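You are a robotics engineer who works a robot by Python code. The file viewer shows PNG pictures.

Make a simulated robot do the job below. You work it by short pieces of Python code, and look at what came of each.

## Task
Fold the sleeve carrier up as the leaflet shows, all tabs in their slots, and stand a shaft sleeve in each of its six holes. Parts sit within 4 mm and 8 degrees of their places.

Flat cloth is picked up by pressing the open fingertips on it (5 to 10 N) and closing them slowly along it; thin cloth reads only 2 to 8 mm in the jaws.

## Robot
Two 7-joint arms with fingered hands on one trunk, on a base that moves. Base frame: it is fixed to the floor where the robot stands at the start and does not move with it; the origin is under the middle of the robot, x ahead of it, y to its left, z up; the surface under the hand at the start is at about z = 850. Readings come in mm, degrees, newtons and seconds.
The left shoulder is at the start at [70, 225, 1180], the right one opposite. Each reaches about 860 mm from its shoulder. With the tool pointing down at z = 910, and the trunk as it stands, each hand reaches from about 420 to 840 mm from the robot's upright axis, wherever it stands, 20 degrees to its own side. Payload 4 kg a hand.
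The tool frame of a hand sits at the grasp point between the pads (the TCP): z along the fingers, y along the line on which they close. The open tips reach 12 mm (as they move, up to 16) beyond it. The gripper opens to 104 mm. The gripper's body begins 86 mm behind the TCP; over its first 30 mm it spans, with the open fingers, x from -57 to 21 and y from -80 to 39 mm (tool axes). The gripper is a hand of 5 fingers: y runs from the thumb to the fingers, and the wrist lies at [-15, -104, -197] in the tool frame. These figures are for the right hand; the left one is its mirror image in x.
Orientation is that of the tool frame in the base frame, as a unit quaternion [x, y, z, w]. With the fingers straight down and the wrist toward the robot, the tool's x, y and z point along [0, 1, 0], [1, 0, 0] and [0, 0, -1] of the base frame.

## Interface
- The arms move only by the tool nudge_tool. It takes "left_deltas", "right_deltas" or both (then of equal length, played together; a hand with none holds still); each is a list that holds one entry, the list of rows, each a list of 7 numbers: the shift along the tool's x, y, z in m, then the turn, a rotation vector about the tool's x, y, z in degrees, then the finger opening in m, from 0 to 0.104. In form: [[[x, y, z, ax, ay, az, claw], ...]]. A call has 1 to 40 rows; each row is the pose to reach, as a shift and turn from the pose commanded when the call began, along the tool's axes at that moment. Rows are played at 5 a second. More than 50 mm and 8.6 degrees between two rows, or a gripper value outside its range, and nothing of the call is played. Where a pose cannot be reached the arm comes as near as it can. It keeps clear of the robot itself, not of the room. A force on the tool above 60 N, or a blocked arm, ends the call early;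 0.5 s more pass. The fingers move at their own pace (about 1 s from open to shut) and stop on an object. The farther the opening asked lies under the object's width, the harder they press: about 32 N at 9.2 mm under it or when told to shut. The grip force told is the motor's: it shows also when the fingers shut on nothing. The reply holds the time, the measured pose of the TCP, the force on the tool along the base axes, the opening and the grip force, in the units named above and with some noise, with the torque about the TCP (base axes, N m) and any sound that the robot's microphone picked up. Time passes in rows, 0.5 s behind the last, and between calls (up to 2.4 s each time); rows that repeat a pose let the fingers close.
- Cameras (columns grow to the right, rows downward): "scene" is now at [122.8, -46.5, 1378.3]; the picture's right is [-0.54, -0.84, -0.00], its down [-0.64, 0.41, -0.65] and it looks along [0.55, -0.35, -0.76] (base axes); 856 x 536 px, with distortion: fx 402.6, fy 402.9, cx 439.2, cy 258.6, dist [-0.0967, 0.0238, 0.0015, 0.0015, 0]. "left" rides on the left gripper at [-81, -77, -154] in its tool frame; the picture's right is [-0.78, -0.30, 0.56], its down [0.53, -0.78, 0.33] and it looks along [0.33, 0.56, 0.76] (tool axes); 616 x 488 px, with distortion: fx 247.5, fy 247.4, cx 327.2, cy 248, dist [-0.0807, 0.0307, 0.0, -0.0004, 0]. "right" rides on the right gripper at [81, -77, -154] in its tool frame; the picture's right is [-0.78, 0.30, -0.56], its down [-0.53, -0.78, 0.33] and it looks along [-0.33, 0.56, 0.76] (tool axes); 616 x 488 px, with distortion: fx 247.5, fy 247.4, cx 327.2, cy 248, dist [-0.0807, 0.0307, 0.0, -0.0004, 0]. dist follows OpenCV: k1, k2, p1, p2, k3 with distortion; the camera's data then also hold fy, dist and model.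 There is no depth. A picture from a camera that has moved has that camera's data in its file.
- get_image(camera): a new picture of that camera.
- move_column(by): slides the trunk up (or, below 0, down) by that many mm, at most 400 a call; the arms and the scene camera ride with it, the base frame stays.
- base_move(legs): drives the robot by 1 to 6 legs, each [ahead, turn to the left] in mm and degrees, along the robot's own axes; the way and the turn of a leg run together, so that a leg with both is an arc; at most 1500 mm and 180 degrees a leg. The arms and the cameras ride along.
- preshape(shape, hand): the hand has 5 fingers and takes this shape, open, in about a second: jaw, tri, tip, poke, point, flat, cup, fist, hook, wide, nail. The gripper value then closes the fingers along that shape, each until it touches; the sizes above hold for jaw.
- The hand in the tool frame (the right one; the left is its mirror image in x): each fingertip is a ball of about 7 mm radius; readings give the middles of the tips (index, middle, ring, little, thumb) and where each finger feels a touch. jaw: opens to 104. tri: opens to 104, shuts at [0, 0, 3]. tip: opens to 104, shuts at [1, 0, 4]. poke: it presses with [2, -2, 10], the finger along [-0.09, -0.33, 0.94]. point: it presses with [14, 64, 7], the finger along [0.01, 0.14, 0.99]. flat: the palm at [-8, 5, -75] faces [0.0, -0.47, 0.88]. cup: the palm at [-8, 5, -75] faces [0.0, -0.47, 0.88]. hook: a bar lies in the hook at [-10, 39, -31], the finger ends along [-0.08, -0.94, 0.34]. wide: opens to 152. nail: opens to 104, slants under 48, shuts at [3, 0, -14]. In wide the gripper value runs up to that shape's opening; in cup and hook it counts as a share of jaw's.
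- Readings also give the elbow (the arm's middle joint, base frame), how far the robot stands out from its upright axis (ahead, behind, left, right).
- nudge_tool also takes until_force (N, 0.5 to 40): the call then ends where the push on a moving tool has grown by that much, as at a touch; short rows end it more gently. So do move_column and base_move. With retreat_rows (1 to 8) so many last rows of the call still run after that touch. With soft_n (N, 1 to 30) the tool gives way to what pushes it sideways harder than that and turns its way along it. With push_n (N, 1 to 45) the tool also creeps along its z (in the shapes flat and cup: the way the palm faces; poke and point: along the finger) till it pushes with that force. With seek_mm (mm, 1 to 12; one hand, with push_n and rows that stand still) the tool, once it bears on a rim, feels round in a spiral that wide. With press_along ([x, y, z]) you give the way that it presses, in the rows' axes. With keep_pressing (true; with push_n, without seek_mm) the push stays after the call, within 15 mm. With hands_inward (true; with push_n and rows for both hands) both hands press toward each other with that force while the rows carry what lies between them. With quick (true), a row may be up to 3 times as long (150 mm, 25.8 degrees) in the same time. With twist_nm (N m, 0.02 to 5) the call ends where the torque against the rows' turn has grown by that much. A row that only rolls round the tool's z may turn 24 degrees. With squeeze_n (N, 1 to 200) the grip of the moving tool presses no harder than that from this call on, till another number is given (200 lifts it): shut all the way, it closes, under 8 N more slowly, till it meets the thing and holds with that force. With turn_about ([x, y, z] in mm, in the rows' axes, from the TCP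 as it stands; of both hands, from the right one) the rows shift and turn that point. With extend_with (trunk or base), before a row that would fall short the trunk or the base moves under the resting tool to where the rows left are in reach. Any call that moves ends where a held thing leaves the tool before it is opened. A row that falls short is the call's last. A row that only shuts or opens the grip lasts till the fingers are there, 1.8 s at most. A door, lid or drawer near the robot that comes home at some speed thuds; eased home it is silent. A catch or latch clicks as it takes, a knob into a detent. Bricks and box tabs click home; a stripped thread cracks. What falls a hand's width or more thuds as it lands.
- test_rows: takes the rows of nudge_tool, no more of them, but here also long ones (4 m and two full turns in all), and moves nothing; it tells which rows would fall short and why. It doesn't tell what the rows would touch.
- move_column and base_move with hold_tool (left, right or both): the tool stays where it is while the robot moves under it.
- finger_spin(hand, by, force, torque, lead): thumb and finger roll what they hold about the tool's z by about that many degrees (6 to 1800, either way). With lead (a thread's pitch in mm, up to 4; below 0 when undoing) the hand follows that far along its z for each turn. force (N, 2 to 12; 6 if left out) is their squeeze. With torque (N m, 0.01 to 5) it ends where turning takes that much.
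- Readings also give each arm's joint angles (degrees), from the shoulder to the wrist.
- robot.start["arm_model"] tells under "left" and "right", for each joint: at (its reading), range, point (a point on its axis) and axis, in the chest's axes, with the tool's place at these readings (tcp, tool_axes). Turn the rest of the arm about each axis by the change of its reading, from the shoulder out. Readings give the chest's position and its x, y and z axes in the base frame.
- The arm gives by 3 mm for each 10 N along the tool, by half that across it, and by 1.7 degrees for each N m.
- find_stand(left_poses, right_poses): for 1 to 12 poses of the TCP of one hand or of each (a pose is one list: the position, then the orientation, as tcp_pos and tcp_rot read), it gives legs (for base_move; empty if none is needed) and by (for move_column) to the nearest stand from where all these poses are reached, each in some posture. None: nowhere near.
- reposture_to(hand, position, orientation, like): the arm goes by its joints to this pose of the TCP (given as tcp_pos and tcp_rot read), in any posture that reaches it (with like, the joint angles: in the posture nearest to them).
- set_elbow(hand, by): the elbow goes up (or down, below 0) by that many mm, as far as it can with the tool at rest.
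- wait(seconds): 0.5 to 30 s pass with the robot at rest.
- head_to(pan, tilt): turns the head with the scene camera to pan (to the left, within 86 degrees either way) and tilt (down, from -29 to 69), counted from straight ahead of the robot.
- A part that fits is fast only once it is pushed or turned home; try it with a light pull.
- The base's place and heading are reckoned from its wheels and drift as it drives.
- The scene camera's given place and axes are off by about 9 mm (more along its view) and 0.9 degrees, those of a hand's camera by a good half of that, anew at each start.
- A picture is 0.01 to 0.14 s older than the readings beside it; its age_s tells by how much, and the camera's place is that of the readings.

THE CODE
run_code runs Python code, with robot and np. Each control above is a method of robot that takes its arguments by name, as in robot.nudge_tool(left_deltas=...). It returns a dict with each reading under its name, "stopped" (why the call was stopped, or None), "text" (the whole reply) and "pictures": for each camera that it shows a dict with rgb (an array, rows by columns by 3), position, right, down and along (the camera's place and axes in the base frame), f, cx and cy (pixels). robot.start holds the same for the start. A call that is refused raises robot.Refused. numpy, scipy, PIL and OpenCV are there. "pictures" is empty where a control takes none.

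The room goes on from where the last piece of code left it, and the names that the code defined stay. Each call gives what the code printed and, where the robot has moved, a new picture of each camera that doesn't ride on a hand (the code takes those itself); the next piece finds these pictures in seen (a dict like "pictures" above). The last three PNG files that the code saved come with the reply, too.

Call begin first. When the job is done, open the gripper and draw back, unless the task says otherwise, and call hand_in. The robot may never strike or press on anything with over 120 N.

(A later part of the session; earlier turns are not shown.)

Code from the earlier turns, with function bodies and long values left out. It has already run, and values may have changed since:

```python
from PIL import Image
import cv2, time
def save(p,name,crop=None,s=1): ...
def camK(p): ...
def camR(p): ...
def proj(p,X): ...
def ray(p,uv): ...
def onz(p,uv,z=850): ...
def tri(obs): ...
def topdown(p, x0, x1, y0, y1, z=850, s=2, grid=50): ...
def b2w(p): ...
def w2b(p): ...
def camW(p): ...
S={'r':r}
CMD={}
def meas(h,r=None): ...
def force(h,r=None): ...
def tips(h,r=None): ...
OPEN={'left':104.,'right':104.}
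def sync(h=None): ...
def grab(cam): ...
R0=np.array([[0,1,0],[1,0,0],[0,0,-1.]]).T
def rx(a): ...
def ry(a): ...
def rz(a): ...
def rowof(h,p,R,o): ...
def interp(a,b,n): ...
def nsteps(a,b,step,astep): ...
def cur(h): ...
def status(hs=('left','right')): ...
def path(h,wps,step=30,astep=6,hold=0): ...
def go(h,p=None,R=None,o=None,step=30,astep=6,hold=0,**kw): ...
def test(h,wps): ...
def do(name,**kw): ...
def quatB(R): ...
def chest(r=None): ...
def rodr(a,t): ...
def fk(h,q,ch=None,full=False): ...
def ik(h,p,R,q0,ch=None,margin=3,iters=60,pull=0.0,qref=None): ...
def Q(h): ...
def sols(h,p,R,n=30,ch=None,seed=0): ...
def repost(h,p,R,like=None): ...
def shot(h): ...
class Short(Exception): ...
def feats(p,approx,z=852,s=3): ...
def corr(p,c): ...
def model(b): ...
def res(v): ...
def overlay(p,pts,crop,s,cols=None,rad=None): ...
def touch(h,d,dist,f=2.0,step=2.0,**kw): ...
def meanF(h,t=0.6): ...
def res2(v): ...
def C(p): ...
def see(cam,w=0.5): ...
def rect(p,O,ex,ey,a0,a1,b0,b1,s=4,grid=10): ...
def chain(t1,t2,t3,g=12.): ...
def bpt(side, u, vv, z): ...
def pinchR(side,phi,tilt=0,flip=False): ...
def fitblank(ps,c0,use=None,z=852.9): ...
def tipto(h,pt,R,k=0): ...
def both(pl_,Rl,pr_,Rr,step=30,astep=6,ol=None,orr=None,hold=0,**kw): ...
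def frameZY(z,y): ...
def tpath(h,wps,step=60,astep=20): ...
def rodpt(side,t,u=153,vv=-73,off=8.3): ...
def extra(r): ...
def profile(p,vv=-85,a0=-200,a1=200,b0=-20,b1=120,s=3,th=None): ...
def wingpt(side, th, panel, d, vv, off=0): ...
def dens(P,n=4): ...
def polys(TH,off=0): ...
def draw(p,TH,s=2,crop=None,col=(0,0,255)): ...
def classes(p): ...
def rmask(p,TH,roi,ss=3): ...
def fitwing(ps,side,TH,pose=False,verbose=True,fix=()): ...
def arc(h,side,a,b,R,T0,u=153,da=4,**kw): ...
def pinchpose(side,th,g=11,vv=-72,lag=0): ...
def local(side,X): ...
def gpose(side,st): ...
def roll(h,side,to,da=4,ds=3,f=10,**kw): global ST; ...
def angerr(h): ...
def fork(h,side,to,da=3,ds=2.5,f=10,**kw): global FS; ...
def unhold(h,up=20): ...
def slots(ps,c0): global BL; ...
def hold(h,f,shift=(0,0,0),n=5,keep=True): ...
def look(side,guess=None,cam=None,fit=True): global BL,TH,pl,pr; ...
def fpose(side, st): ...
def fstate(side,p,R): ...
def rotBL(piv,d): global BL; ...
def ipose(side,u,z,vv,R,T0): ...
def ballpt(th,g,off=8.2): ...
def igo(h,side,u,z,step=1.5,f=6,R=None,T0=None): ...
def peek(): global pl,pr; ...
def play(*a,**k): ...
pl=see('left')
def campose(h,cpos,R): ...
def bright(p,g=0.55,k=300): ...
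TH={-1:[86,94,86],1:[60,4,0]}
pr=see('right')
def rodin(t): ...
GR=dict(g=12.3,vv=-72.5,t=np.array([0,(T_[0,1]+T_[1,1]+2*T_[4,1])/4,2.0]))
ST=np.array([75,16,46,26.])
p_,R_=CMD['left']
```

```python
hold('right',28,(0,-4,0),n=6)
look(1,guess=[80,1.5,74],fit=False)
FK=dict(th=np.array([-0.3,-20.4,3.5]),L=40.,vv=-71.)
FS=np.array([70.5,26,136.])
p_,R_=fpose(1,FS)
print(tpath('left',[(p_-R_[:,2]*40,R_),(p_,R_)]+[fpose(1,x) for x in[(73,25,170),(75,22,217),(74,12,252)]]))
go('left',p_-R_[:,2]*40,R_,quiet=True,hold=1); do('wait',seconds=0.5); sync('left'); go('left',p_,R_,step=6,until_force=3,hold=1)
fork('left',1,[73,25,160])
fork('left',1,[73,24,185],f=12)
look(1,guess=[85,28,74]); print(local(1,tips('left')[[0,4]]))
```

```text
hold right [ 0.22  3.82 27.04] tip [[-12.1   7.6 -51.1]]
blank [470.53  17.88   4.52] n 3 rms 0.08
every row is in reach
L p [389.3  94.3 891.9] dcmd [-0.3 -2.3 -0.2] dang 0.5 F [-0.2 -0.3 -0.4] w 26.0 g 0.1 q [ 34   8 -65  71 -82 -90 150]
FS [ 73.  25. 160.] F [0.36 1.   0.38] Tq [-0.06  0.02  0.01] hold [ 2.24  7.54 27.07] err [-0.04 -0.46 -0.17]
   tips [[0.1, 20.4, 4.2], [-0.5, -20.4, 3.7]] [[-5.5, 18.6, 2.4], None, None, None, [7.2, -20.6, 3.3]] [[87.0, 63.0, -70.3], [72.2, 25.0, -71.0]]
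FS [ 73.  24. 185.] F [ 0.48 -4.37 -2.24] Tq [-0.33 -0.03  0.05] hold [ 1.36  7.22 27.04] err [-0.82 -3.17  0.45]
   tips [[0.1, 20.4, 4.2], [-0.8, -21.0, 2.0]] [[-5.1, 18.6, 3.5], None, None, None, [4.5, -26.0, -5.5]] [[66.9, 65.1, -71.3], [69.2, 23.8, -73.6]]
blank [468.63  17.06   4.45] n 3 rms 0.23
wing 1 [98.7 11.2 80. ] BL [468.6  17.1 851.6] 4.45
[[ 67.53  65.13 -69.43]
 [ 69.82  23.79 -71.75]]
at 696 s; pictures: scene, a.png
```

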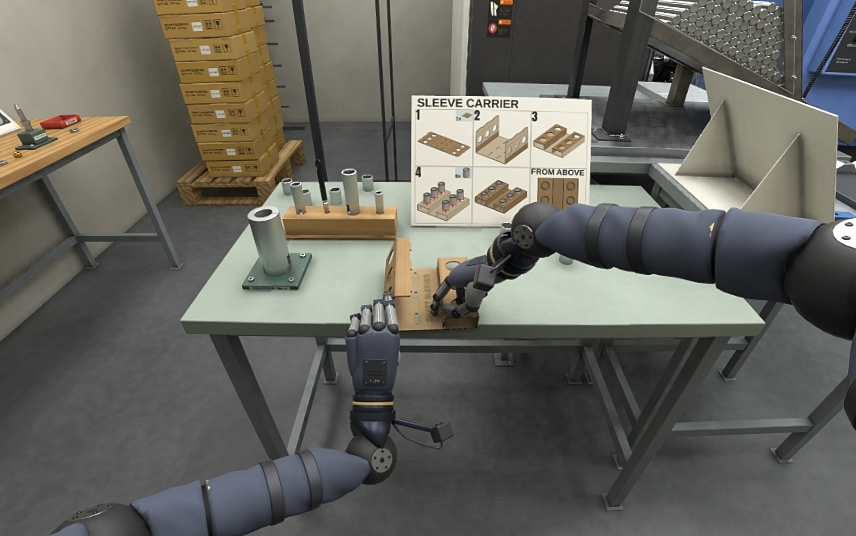

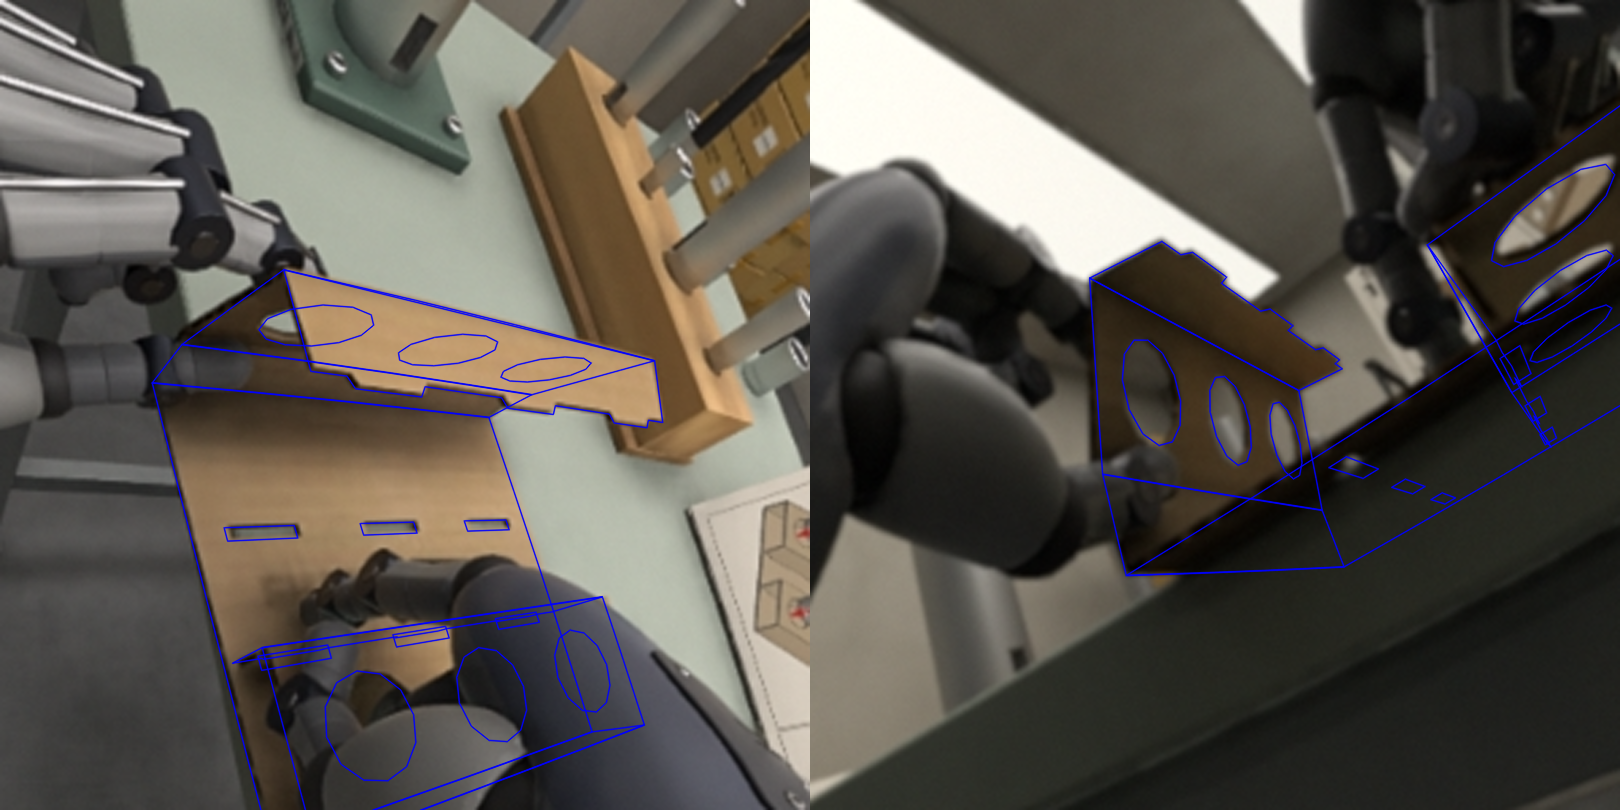

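```python
BL=dict(c=np.r_[470.0,17.6,851.6],yaw=4.5)
fork('left',1,[74,23,200],f=12)
fork('left',1,[74,21,217],f=12)
look(1,guess=[82,60,77]); print(local(1,tips('left')[[0,4]]),chain(*TH[1])[0][:5])
```

```text
FS [ 74.  23. 200.] F [-0.67 -4.37  0.28] Tq [-0.19  0.02  0.08] hold [ 2.21  8.76 26.77] err [-0.53 -2.29  1.93]
   tips [[-0.6, 17.0, 3.2], [-4.7, -14.4, 1.4]] [[-5.4, 16.7, 2.6], None, None, None, [2.6, -23.1, -8.9]] [[58.9, 60.0, -72.0], [65.4, 29.1, -73.8]]
FS [ 74.  21. 217.] F [-0.67 -3.33  2.39] Tq [-0.13 -0.    0.07] hold [ 2.45  7.76 26.41] err [-2.13 -2.89  2.63]
   tips [[0.5, 18.7, 2.7], [-4.7, -14.4, 1.4]] [[-5.3, 17.4, 2.7], None, None, None, [1.4, -25.5, -10.5]] [[48.6, 55.4, -74.2], [64.0, 25.7, -75.4]]
blank [468.27  17.93   4.29] n 3 rms 0.10
wing 1 [89.5 54.1 70.6] BL [468.3  17.9 851.6] 4.29
[[ 47.81  55.45 -72.64]
 [ 63.29  25.73 -73.95]] [[78.    0.  ]
 [78.24 25.5 ]
 [32.39 59.36]
 [12.11 45.62]
 [ 9.63 43.93]]
at 702 s; pictures: scene, a.png
```

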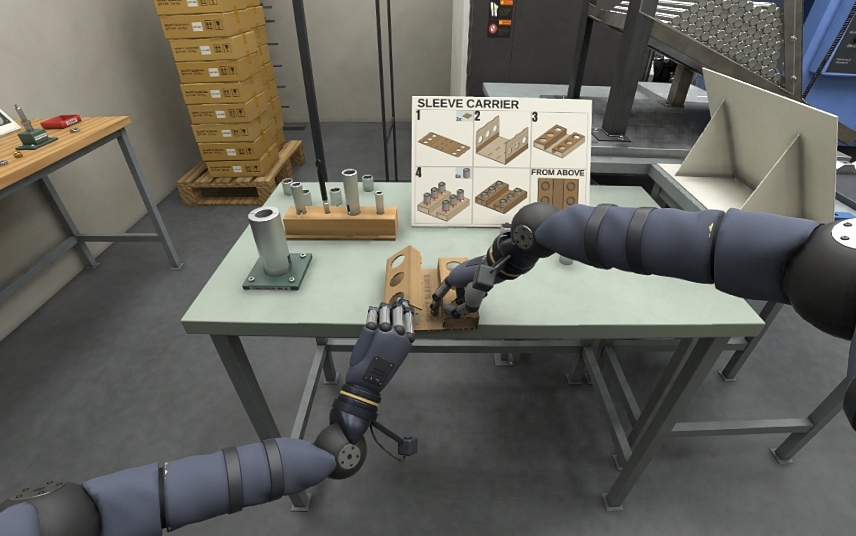

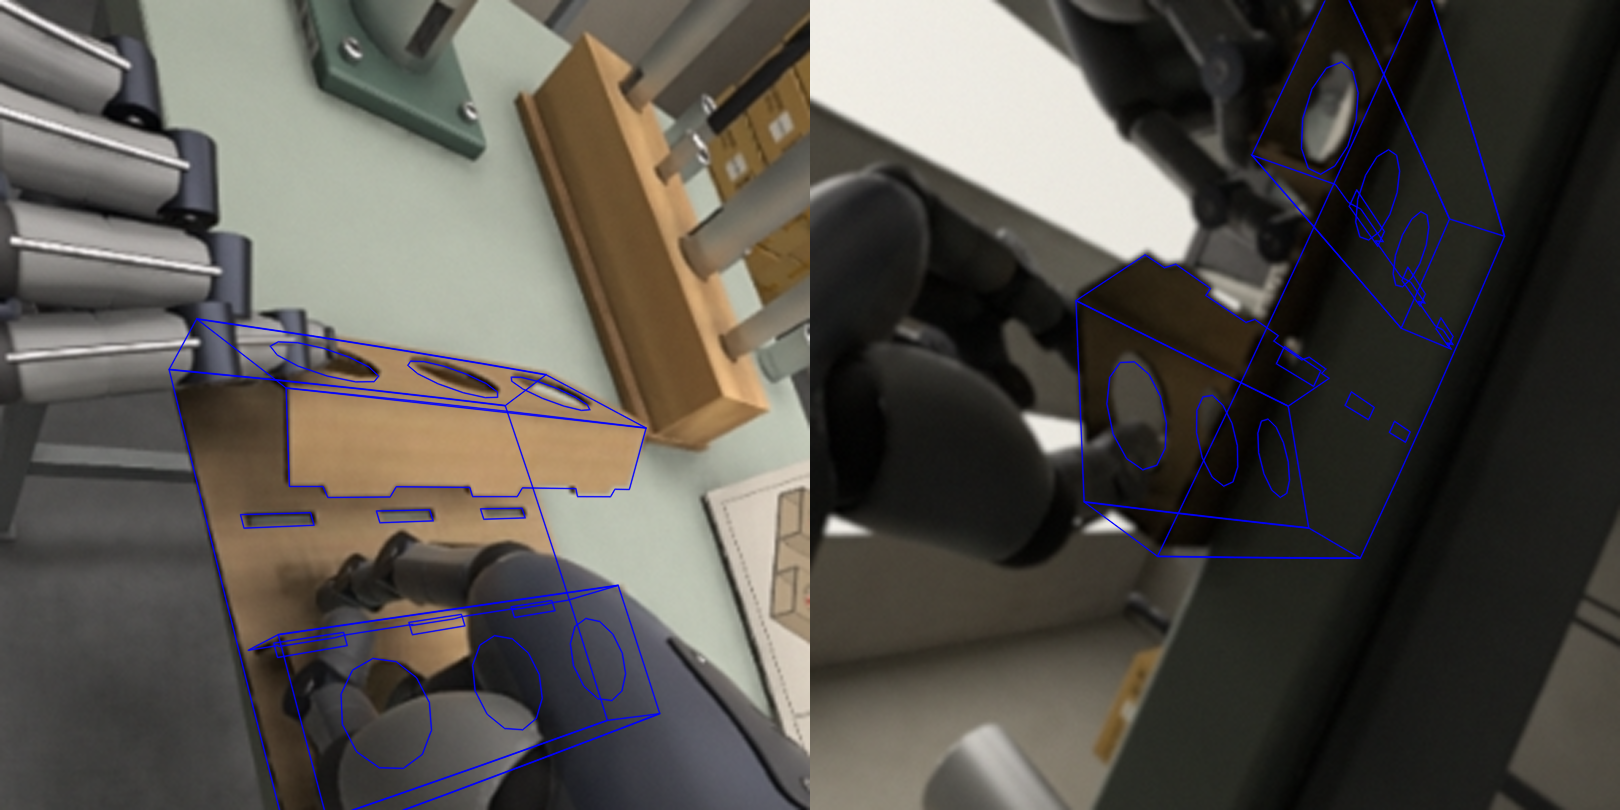

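```python
fork('left',1,[77,17,230],f=12)
fork('left',1,[78,13.5,243],f=12)
look(1,guess=[84,85,72]); print(local(1,tips('left')[[0,4]]),chain(*TH[1])[0][:5])
```

```text
FS [ 77.  17. 230.] F [ 0.91 -7.45  4.21] Tq [-0.17  0.03  0.1 ] hold [ 2.31  8.05 26.45] err [-1.18 -3.87  3.36]
   tips [[-0.2, 20.9, 3.3], [-6.2, -10.5, 1.0]] [[-5.5, 19.1, 3.2], None, None, None, [-0.3, -24.4, -7.4]] [[41.8, 47.2, -72.8], [61.7, 22.2, -74.9]]
FS [ 78.   13.5 243. ] F [ 1.22 -8.24  4.11] Tq [-0.11  0.02  0.11] hold [ 1.79  7.64 26.68] err [-2.52 -5.84  3.87]
   tips [[-0.2, 20.9, 3.3], [-3.6, -10.0, 1.0]] [[-4.6, 19.6, 4.0], None, None, None, [-0.2, -22.5, -7.7]] [[35.7, 36.4, -74.2], [61.5, 19.1, -76.4]]
few slots
wing 1 [83.4 87.3 72.3] BL [468.3  17.9 851.6] 4.29
[[ 35.69  36.4  -74.25]
 [ 61.52  19.08 -76.39]] [[78.    0.  ]
 [80.92 25.33]
 [24.66 34.49]
 [13.58 12.64]
 [12.22  9.96]]
at 706 s; pictures: scene, a.png
```

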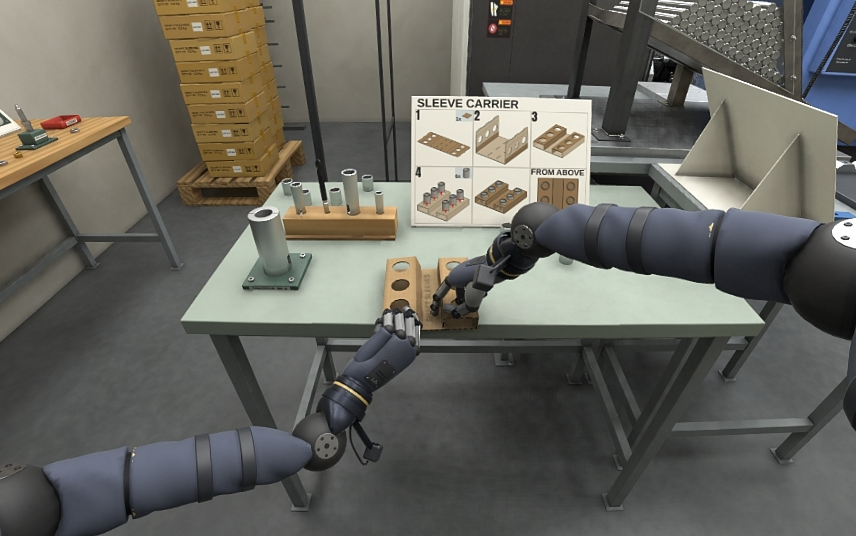

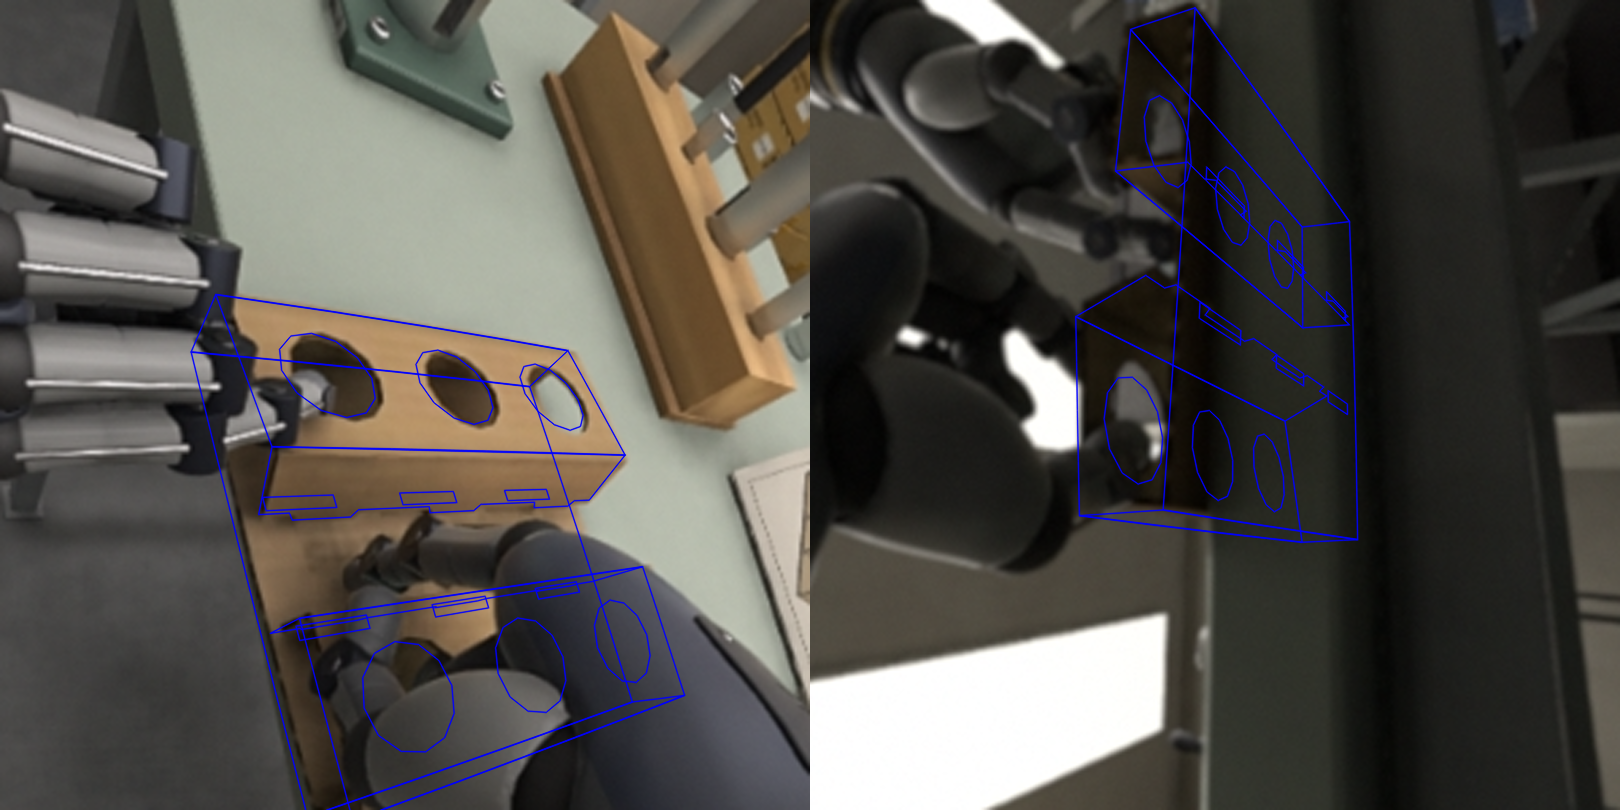

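```python
fork('left',1,[78,11,252],f=8,da=2)
look(1,guess=[83,95,72]); print(local(1,tips('left')[[0,4]]),chain(*TH[1])[0][:5])
im1=np.array(Image.open('a.png'))
fork('left',1,[72,15,240],f=10)
fork('left',1,[65,18,220],f=10)
p_,R_=CMD['left']; go('left',p_-R_[:,2]*45,R_,step=4,until_force=4,quiet=True); do('wait',seconds=0.5); print(meas('left')[0]-CMD['left'][0]); sync('left')
p_,R_=CMD['left']; go('left',p_+[-20,40,40],frameZY(R_[:,2],(0,0,1)),quiet=True); do('wait',seconds=0.5)
look(1,guess=[85,66,73]); print(chain(*TH[1])[0][:5])
save(im1,'b.png')
```

```text
FS [ 78.  11. 252.] F [-1.56 -5.92  8.58] Tq [-0.4  -0.01  0.16] hold [ 2.77  7.28 26.53] err [-1.43 -5.22  7.71]
   tips [[-0.3, 21.5, 4.2], [-5.4, -9.7, 1.1]] [[-4.3, 20.2, 2.3], None, None, None, [-1.7, -22.8, -7.4]] [[33.2, 32.1, -72.2], [61.0, 17.0, -75.2]]
few slots
wing 1 [89.7 85.1 69.8] BL [468.3  17.9 851.6] 4.29
[[ 33.19  32.1  -72.16]
 [ 60.98  17.02 -75.17]] [[78.    0.  ]
 [78.13 25.5 ]
 [21.37 30.65]
 [10.86  8.52]
 [ 9.57  5.81]]
FS [ 72.  15. 240.] F [-0.9  -3.57  2.04] Tq [-0.06  0.05  0.09] hold [ 2.19  6.53 27.79] err [-1.12 -2.83  2.44]
   tips [[-0.6, 18.6, 3.9], [-1.9, -14.2, 1.9]] [[-3.9, 17.0, 4.1], None, None, None, [1.9, -24.2, -4.6]] [[35.3, 36.7, -72.0], [63.1, 19.1, -73.9]]
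FS [ 65.  18. 220.] F [-0.04  0.01  0.25] Tq [0.   0.03 0.02] hold [ 1.41  5.85 27.88] err [-1.19 -1.78  1.38]
   tips [[-0.4, 19.7, 4.2], [-0.3, -20.4, 2.7]] None [[37.5, 50.0, -71.6], [63.3, 19.4, -73.1]]
[ 0.01 -0.96  1.78]
few slots
wing 1 [89.2 64.2 64.4] BL [468.3  17.9 851.6] 4.29
[[78.    0.  ]
 [78.35 25.5 ]
 [27.39 51.04]
 [ 8.03 36.02]
 [ 5.66 34.18]]
at 720 s; pictures: scene, a.png, b.png
```

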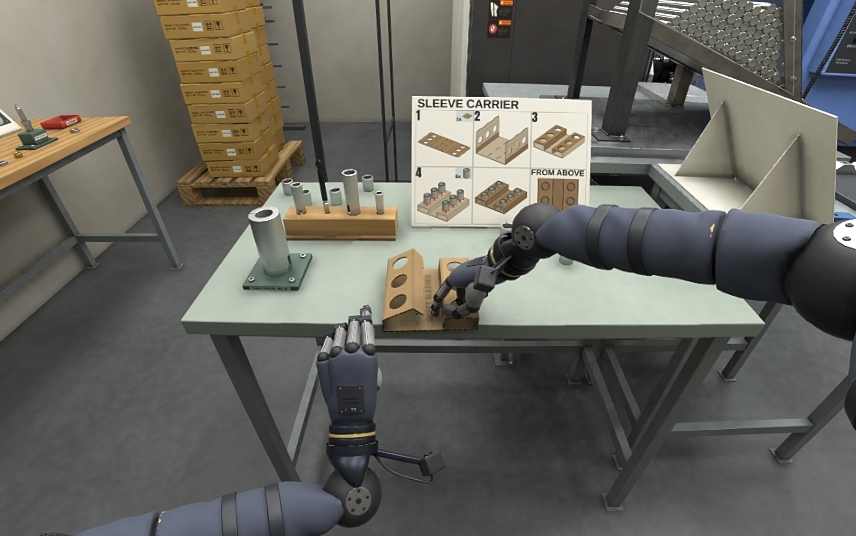

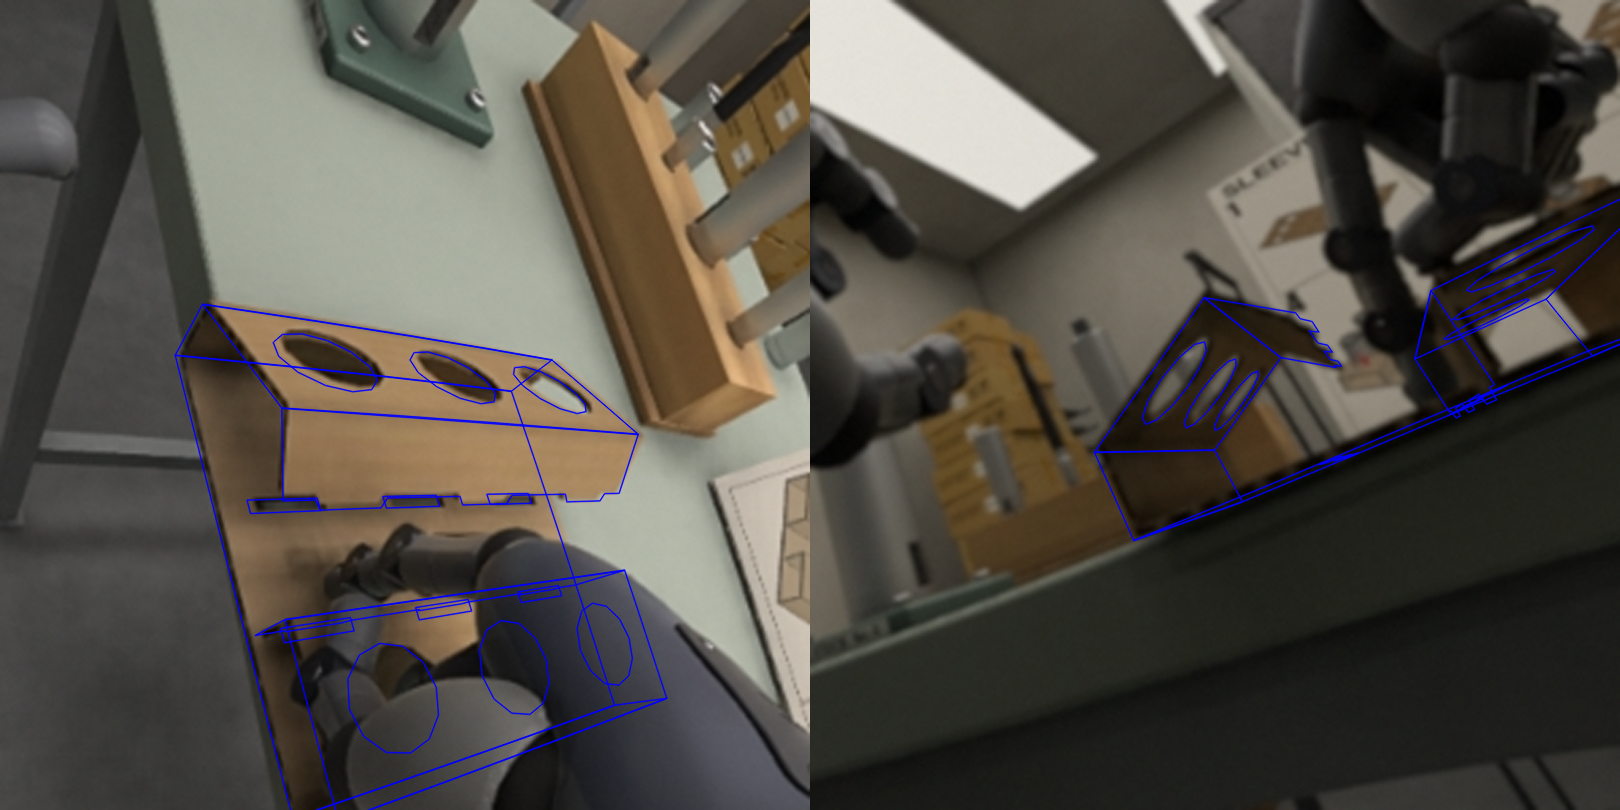

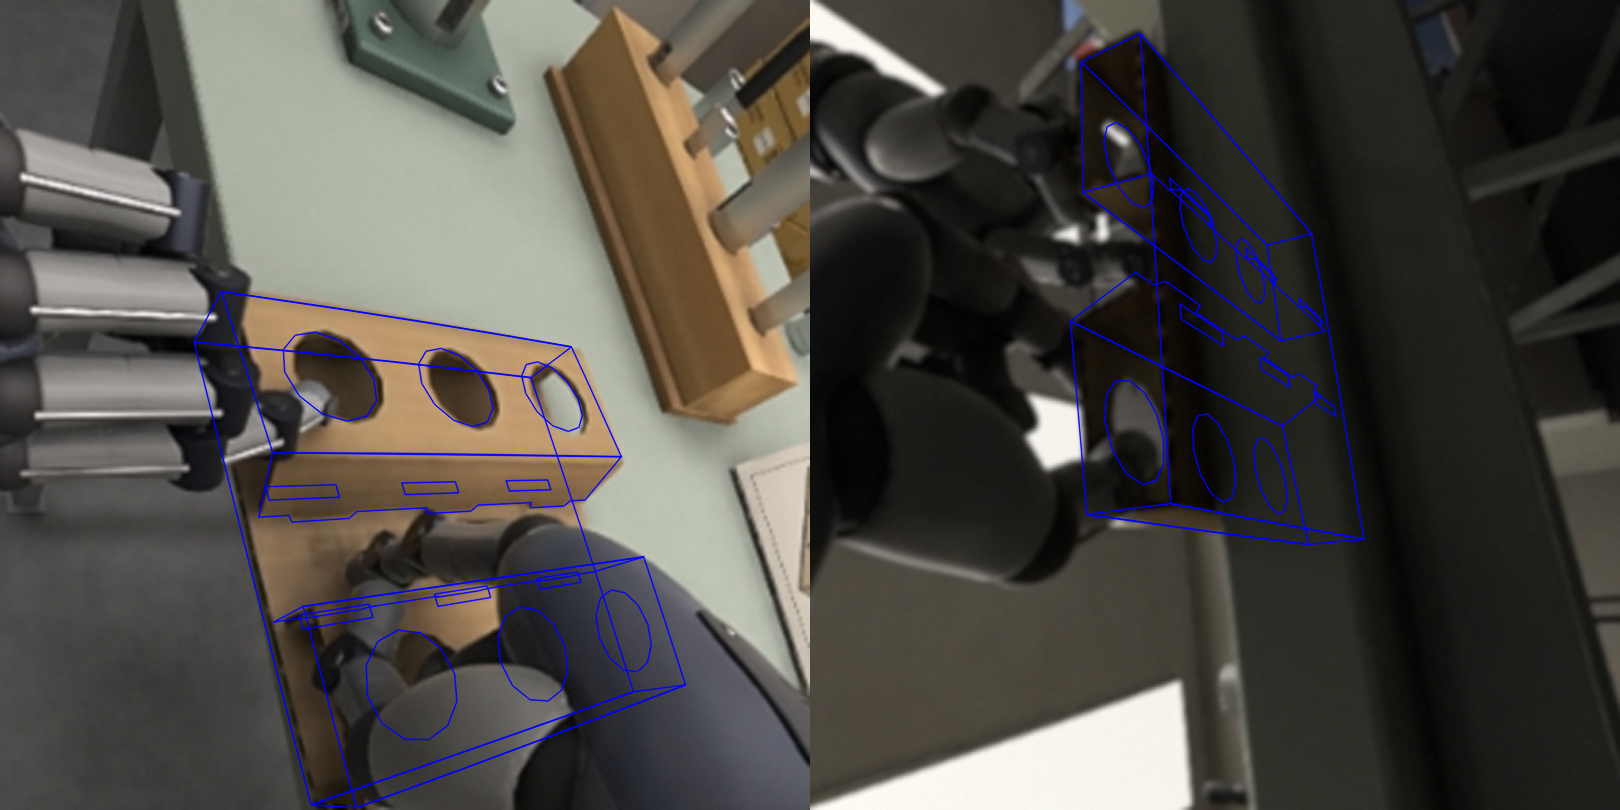

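```python
go('left',(300,230,980),rz(-30)@ry(-25)@R0,quiet=True)
do('preshape',shape='point',hand='left'); OPEN['left']=0
BL=dict(c=np.r_[469.5,17.8,851.6],yaw=4.3)
def RIL(yaw,pitch,roll): return rz(BL['yaw'])@rx(roll)@rz(yaw)@ry(pitch)@R0
RI=RIL(-27,-5,9)
go('left',(350,170,990),RI,hold=2,quiet=True); do('wait',seconds=0.5); print(meas('left')[0]-CMD['left'][0]); sync('left')
TI=np.array(S['r']['left_fingertips']); print(TI[[0,4]])
B=rz(-BL['yaw'])@RI; print('axis',B@[0,-.14,-.99],'IP',B@[-3,-54,-19],'DIP',B@[3.7,-8,-15.5],'thumb',B@(TI[4]-TI[0]))
for vv in(10,25,40,55):
    print(vv,tpath('left',[(ipose(1,12,100,vv,RI,TI[0]),RI),(ipose(1,9,45,vv,RI,TI[0]),RI),(ipose(1,10,12,vv,RI,TI[0]),RI),(ipose(1,20,6,vv,RI,TI[0]),RI)]))
```

```text
[-0.67  2.12 -2.3 ]
[[-14.2  62.6  -0.8]
 [-18.6  29.2 -27.1]]
axis [-0.2  -0.05  0.98] IP [-50.77  20.    17.57] DIP [-6.62  5.13 15.74] thumb [-33.69   8.43  24.91]
10 every row is in reach
25 every row is in reach
40 every row is in reach
55 every row is in reach
at 727 s; pictures: scene
```

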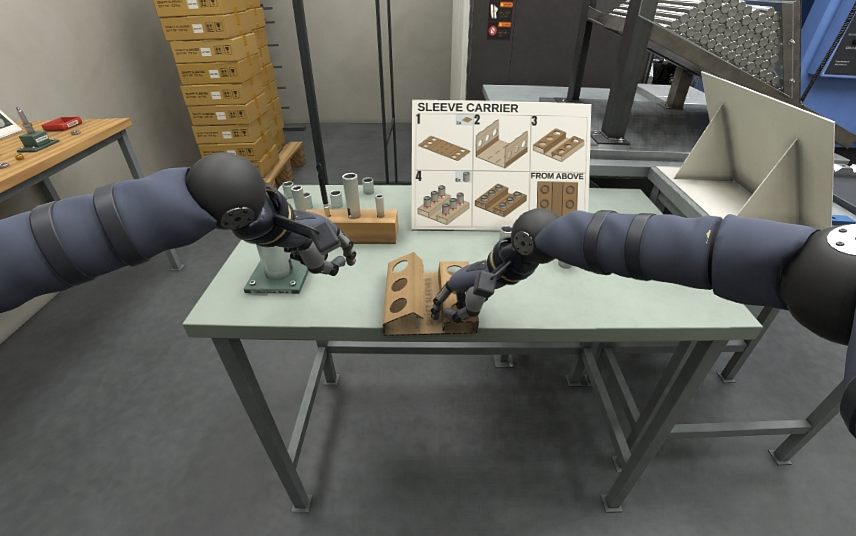

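```python
VV=25
go('left',ipose(1,14,105,VV,RI,TI[0]),RI,quiet=True,hold=1,step=20)
do('wait',seconds=0.5); print(meas('left')[0]-CMD['left'][0])
igo('left',1,10,54,step=8,f=3)
igo('left',1,10,36)
igo('left',1,11,22)
def peekR():
    global pl,pr
    pl=see('left',0); pr=see('right',0)
    c=proj(pr,bpt(1,22,-15,8)).astype(int)
    a=np.clip((pr['rgb'][c[1]-55:c[1]+45,c[0]-75:c[0]+75]/255.)**0.8*280,0,255).astype(np.uint8)
    return cv2.resize(a,None,fx=5,fy=5,interpolation=cv2.INTER_CUBIC)
i1=peekR()
igo('left',1,12,14); i2=peekR()
save(np.hstack([i1,i2]),'a.png'); save(pl,'b.png',s=2)
```

```text
[-0.13 -1.04  0.67]
cmd (10, 54) tip [[ 9.9 55.  24.6]] F [ 0.2  -0.07 -0.05] hold [-0.08  4.04 28.75] None
cmd (10, 36) tip [[ 9.8 36.7 26. ]] F [-0.12 -1.7   0.51] hold [ 0.65  5.24 27.79] [[-10.0, 60.1, 3.4], None, None, None, None]
cmd (11, 22) tip [[ 9.  22.1 25.7]] F [ 0.38 -2.35  0.88] hold [ 0.85  5.82 27.57] [[-9.3, 59.8, 2.1], None, None, None, None]
cmd (12, 14) tip [[10.9 15.9 25.8]] F [ 0.52 -2.35  1.45] hold [ 0.57  4.9  27.53] [[-9.4, 60.6, 0.9], None, None, None, None]
at 743 s; pictures: scene, a.png, b.png
```

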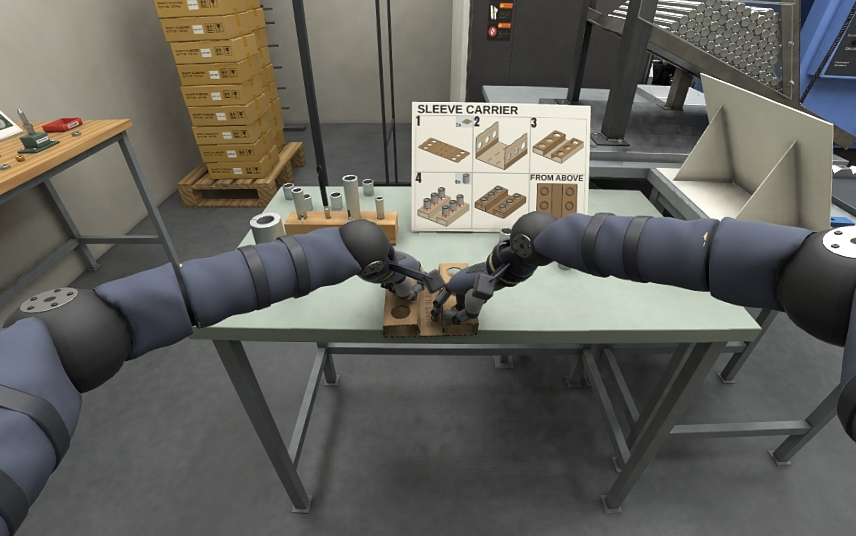

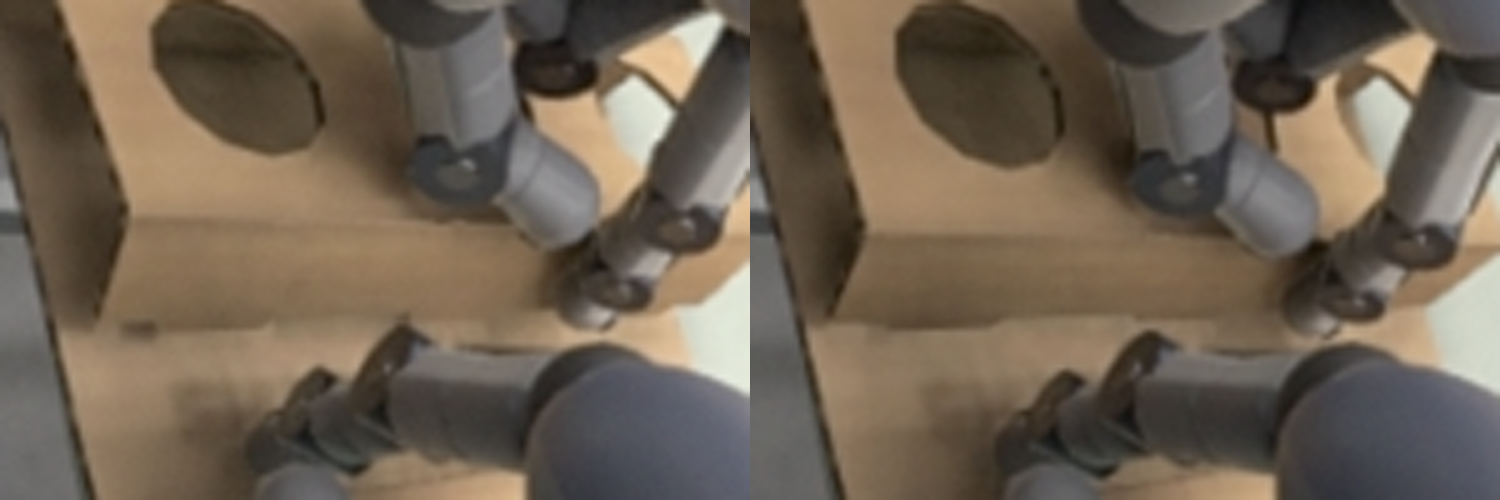

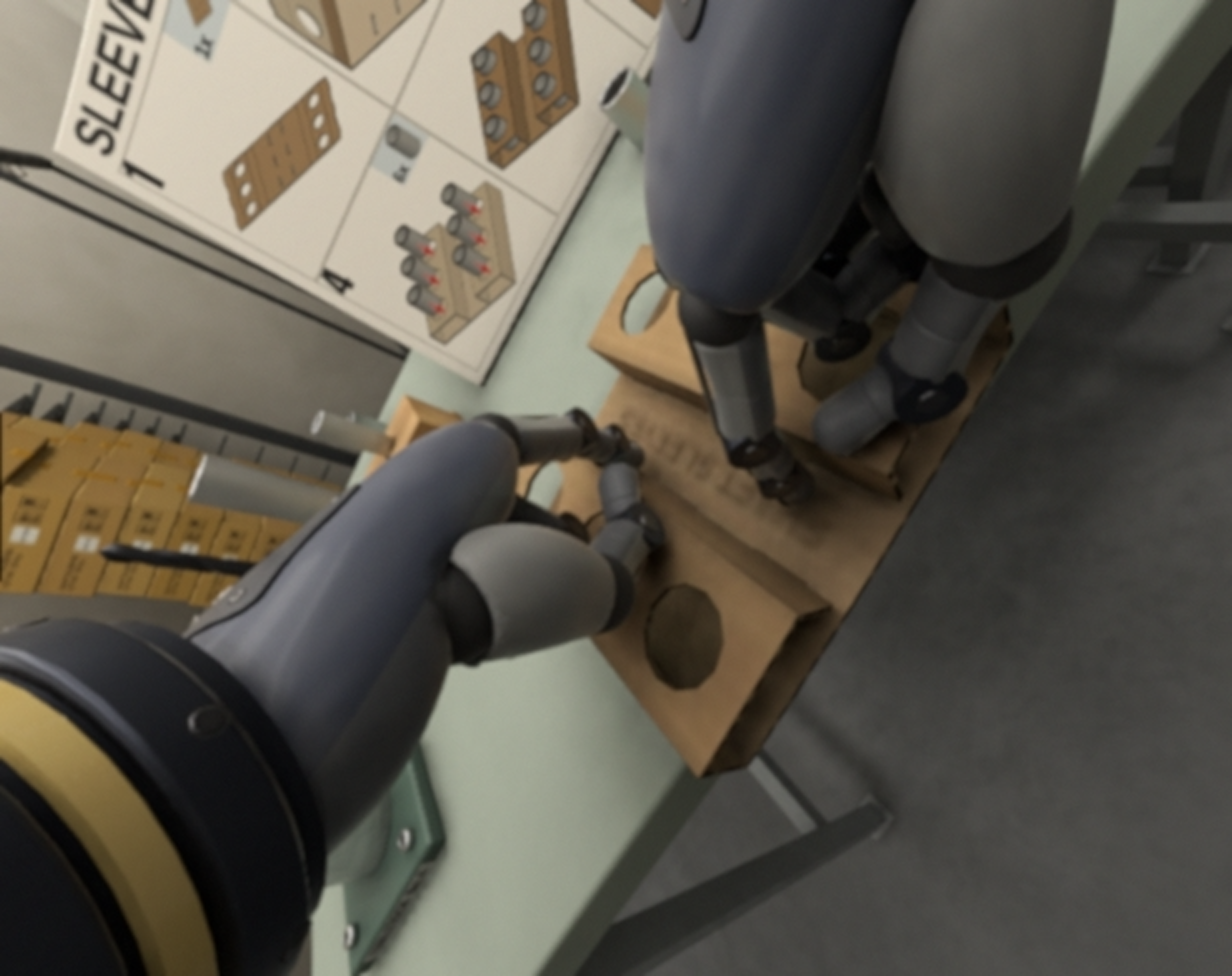

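```python
ims_=[]
for u,z in ((12.5,9.5),(14.5,8),(16.5,8),(18.5,8)):
    r=igo('left',1,u,z,step=0.6); ims_.append(peekR())
    if 'click' in r['text'] or 'click' in S['r']['text']: break
while len(ims_)<4: ims_.append(ims_[-1]*0)
save(np.vstack([np.hstack(ims_[:2]),np.hstack(ims_[2:])]),'a.png')
```

```text
cmd (12.5, 9.5) tip [[10.7 13.2 27.1]] F [-0.21 -3.53  3.43] hold [ 0.86  5.24 27.47] [[-9.5, 59.2, 1.4], None, None, None, [-17.6, 9.0, -19.3]]
cmd (14.5, 8) tip [[10.  12.7 24.6]] F [-0.64 -4.89  4.4 ] hold [ 1.14  5.17 27.45] [[-10.5, 61.7, 1.3], None, None, None, [-17.4, 8.5, -19.3]]
cmd (16.5, 8) tip [[10.6 13.7 23.2]] F [ 0.81 -7.26  4.8 ] hold [ 1.98  6.28 27.07] [[-9.1, 60.6, 0.6], None, None, None, [-18.2, 9.6, -18.7]]
cmd (18.5, 8) tip [[12.9 13.3 23.6]] F [ 1.24 -8.04  4.57] hold [ 1.16  5.91 27.25] [[-10.5, 60.1, 1.1], None, None, None, [-17.8, 9.1, -18.8]]
at 752 s; pictures: scene, a.png
```

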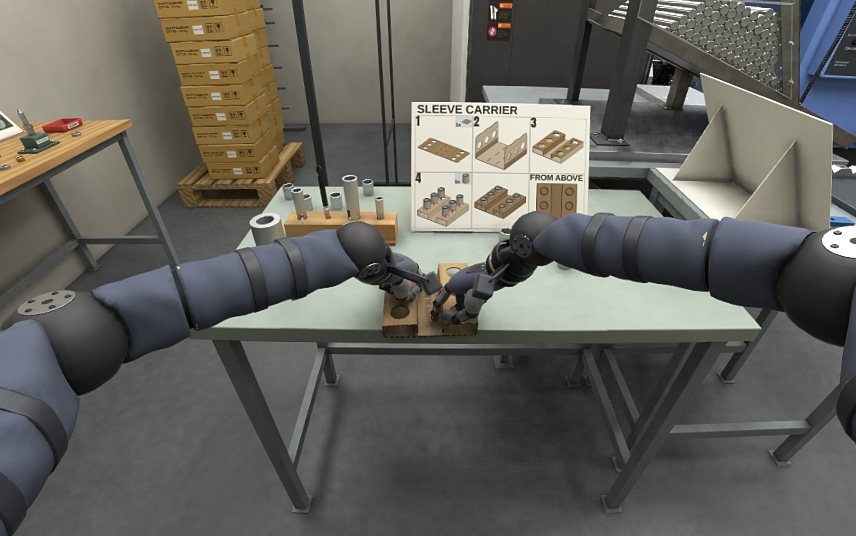

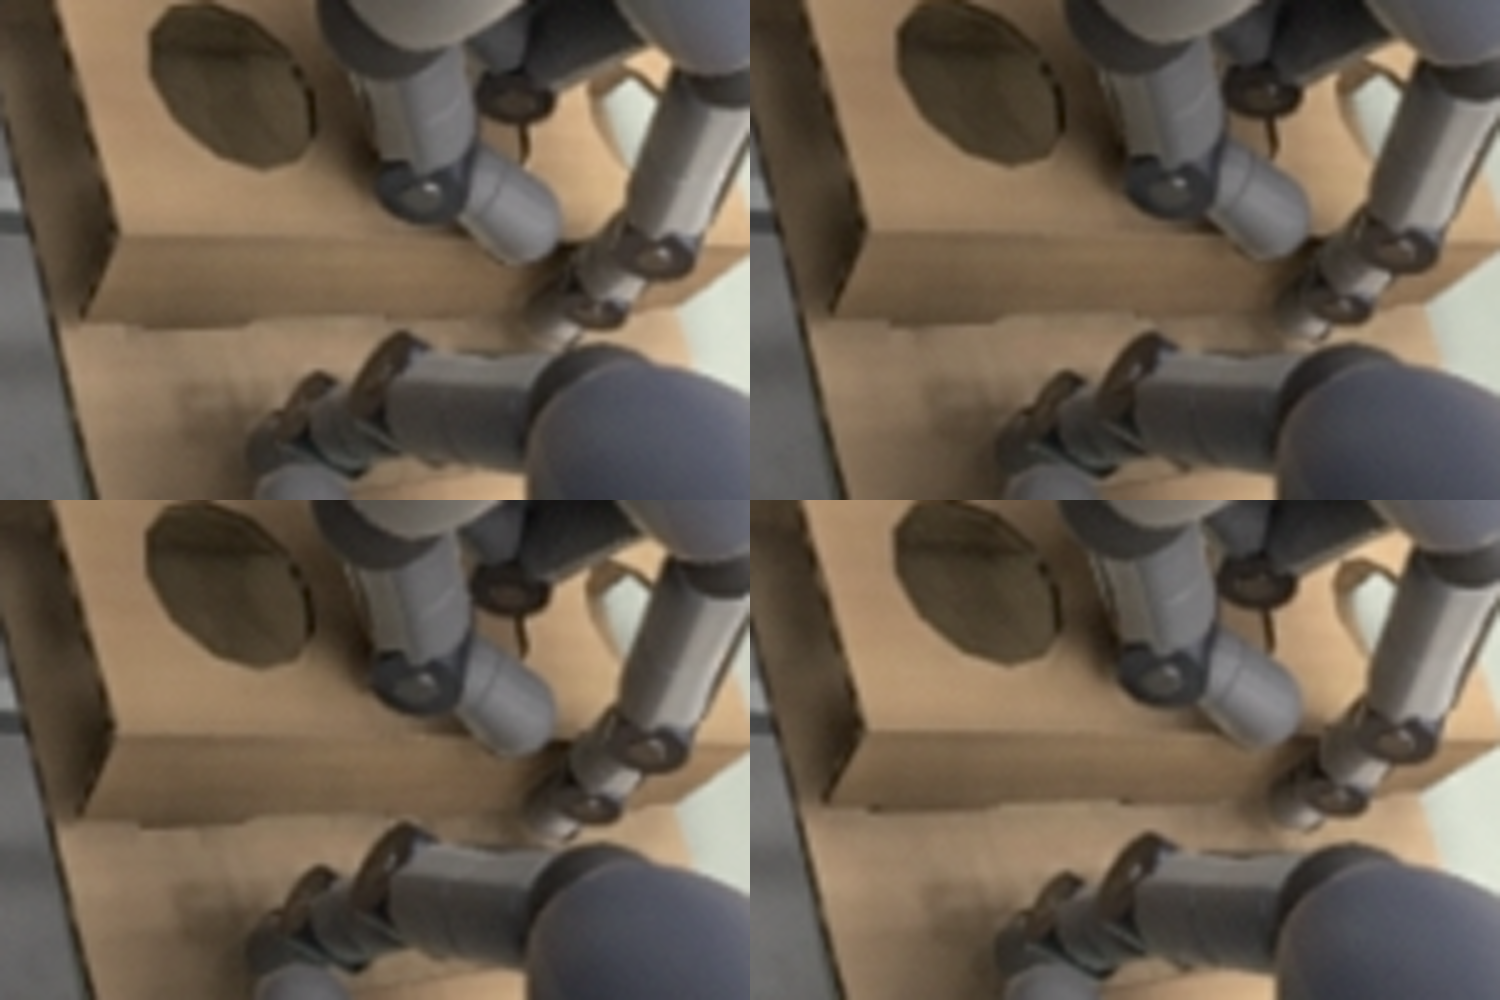

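```python
ims_=[]
for u,z in ((20,8),(21.5,8),(23,8)):
    r=igo('left',1,u,z,step=0.6); ims_.append(peekR())
    if 'click' in r['text'] or 'click' in S['r']['text']: break
while len(ims_)<4: ims_.append(ims_[-1]*0)
save(np.vstack([np.hstack(ims_[:2]),np.hstack(ims_[2:])]),'a.png')
```

```text
>> heard: click, click, click
cmd (20, 8) tip [[13.9 10.9 24.8]] F [ 0.58 -7.25  3.58] hold [ 1.94  6.87 27.12] [[-8.6, 57.4, -13.4], None, None, None, [-18.1, 8.5, -19.5]]
at 754 s; pictures: scene, a.png
```

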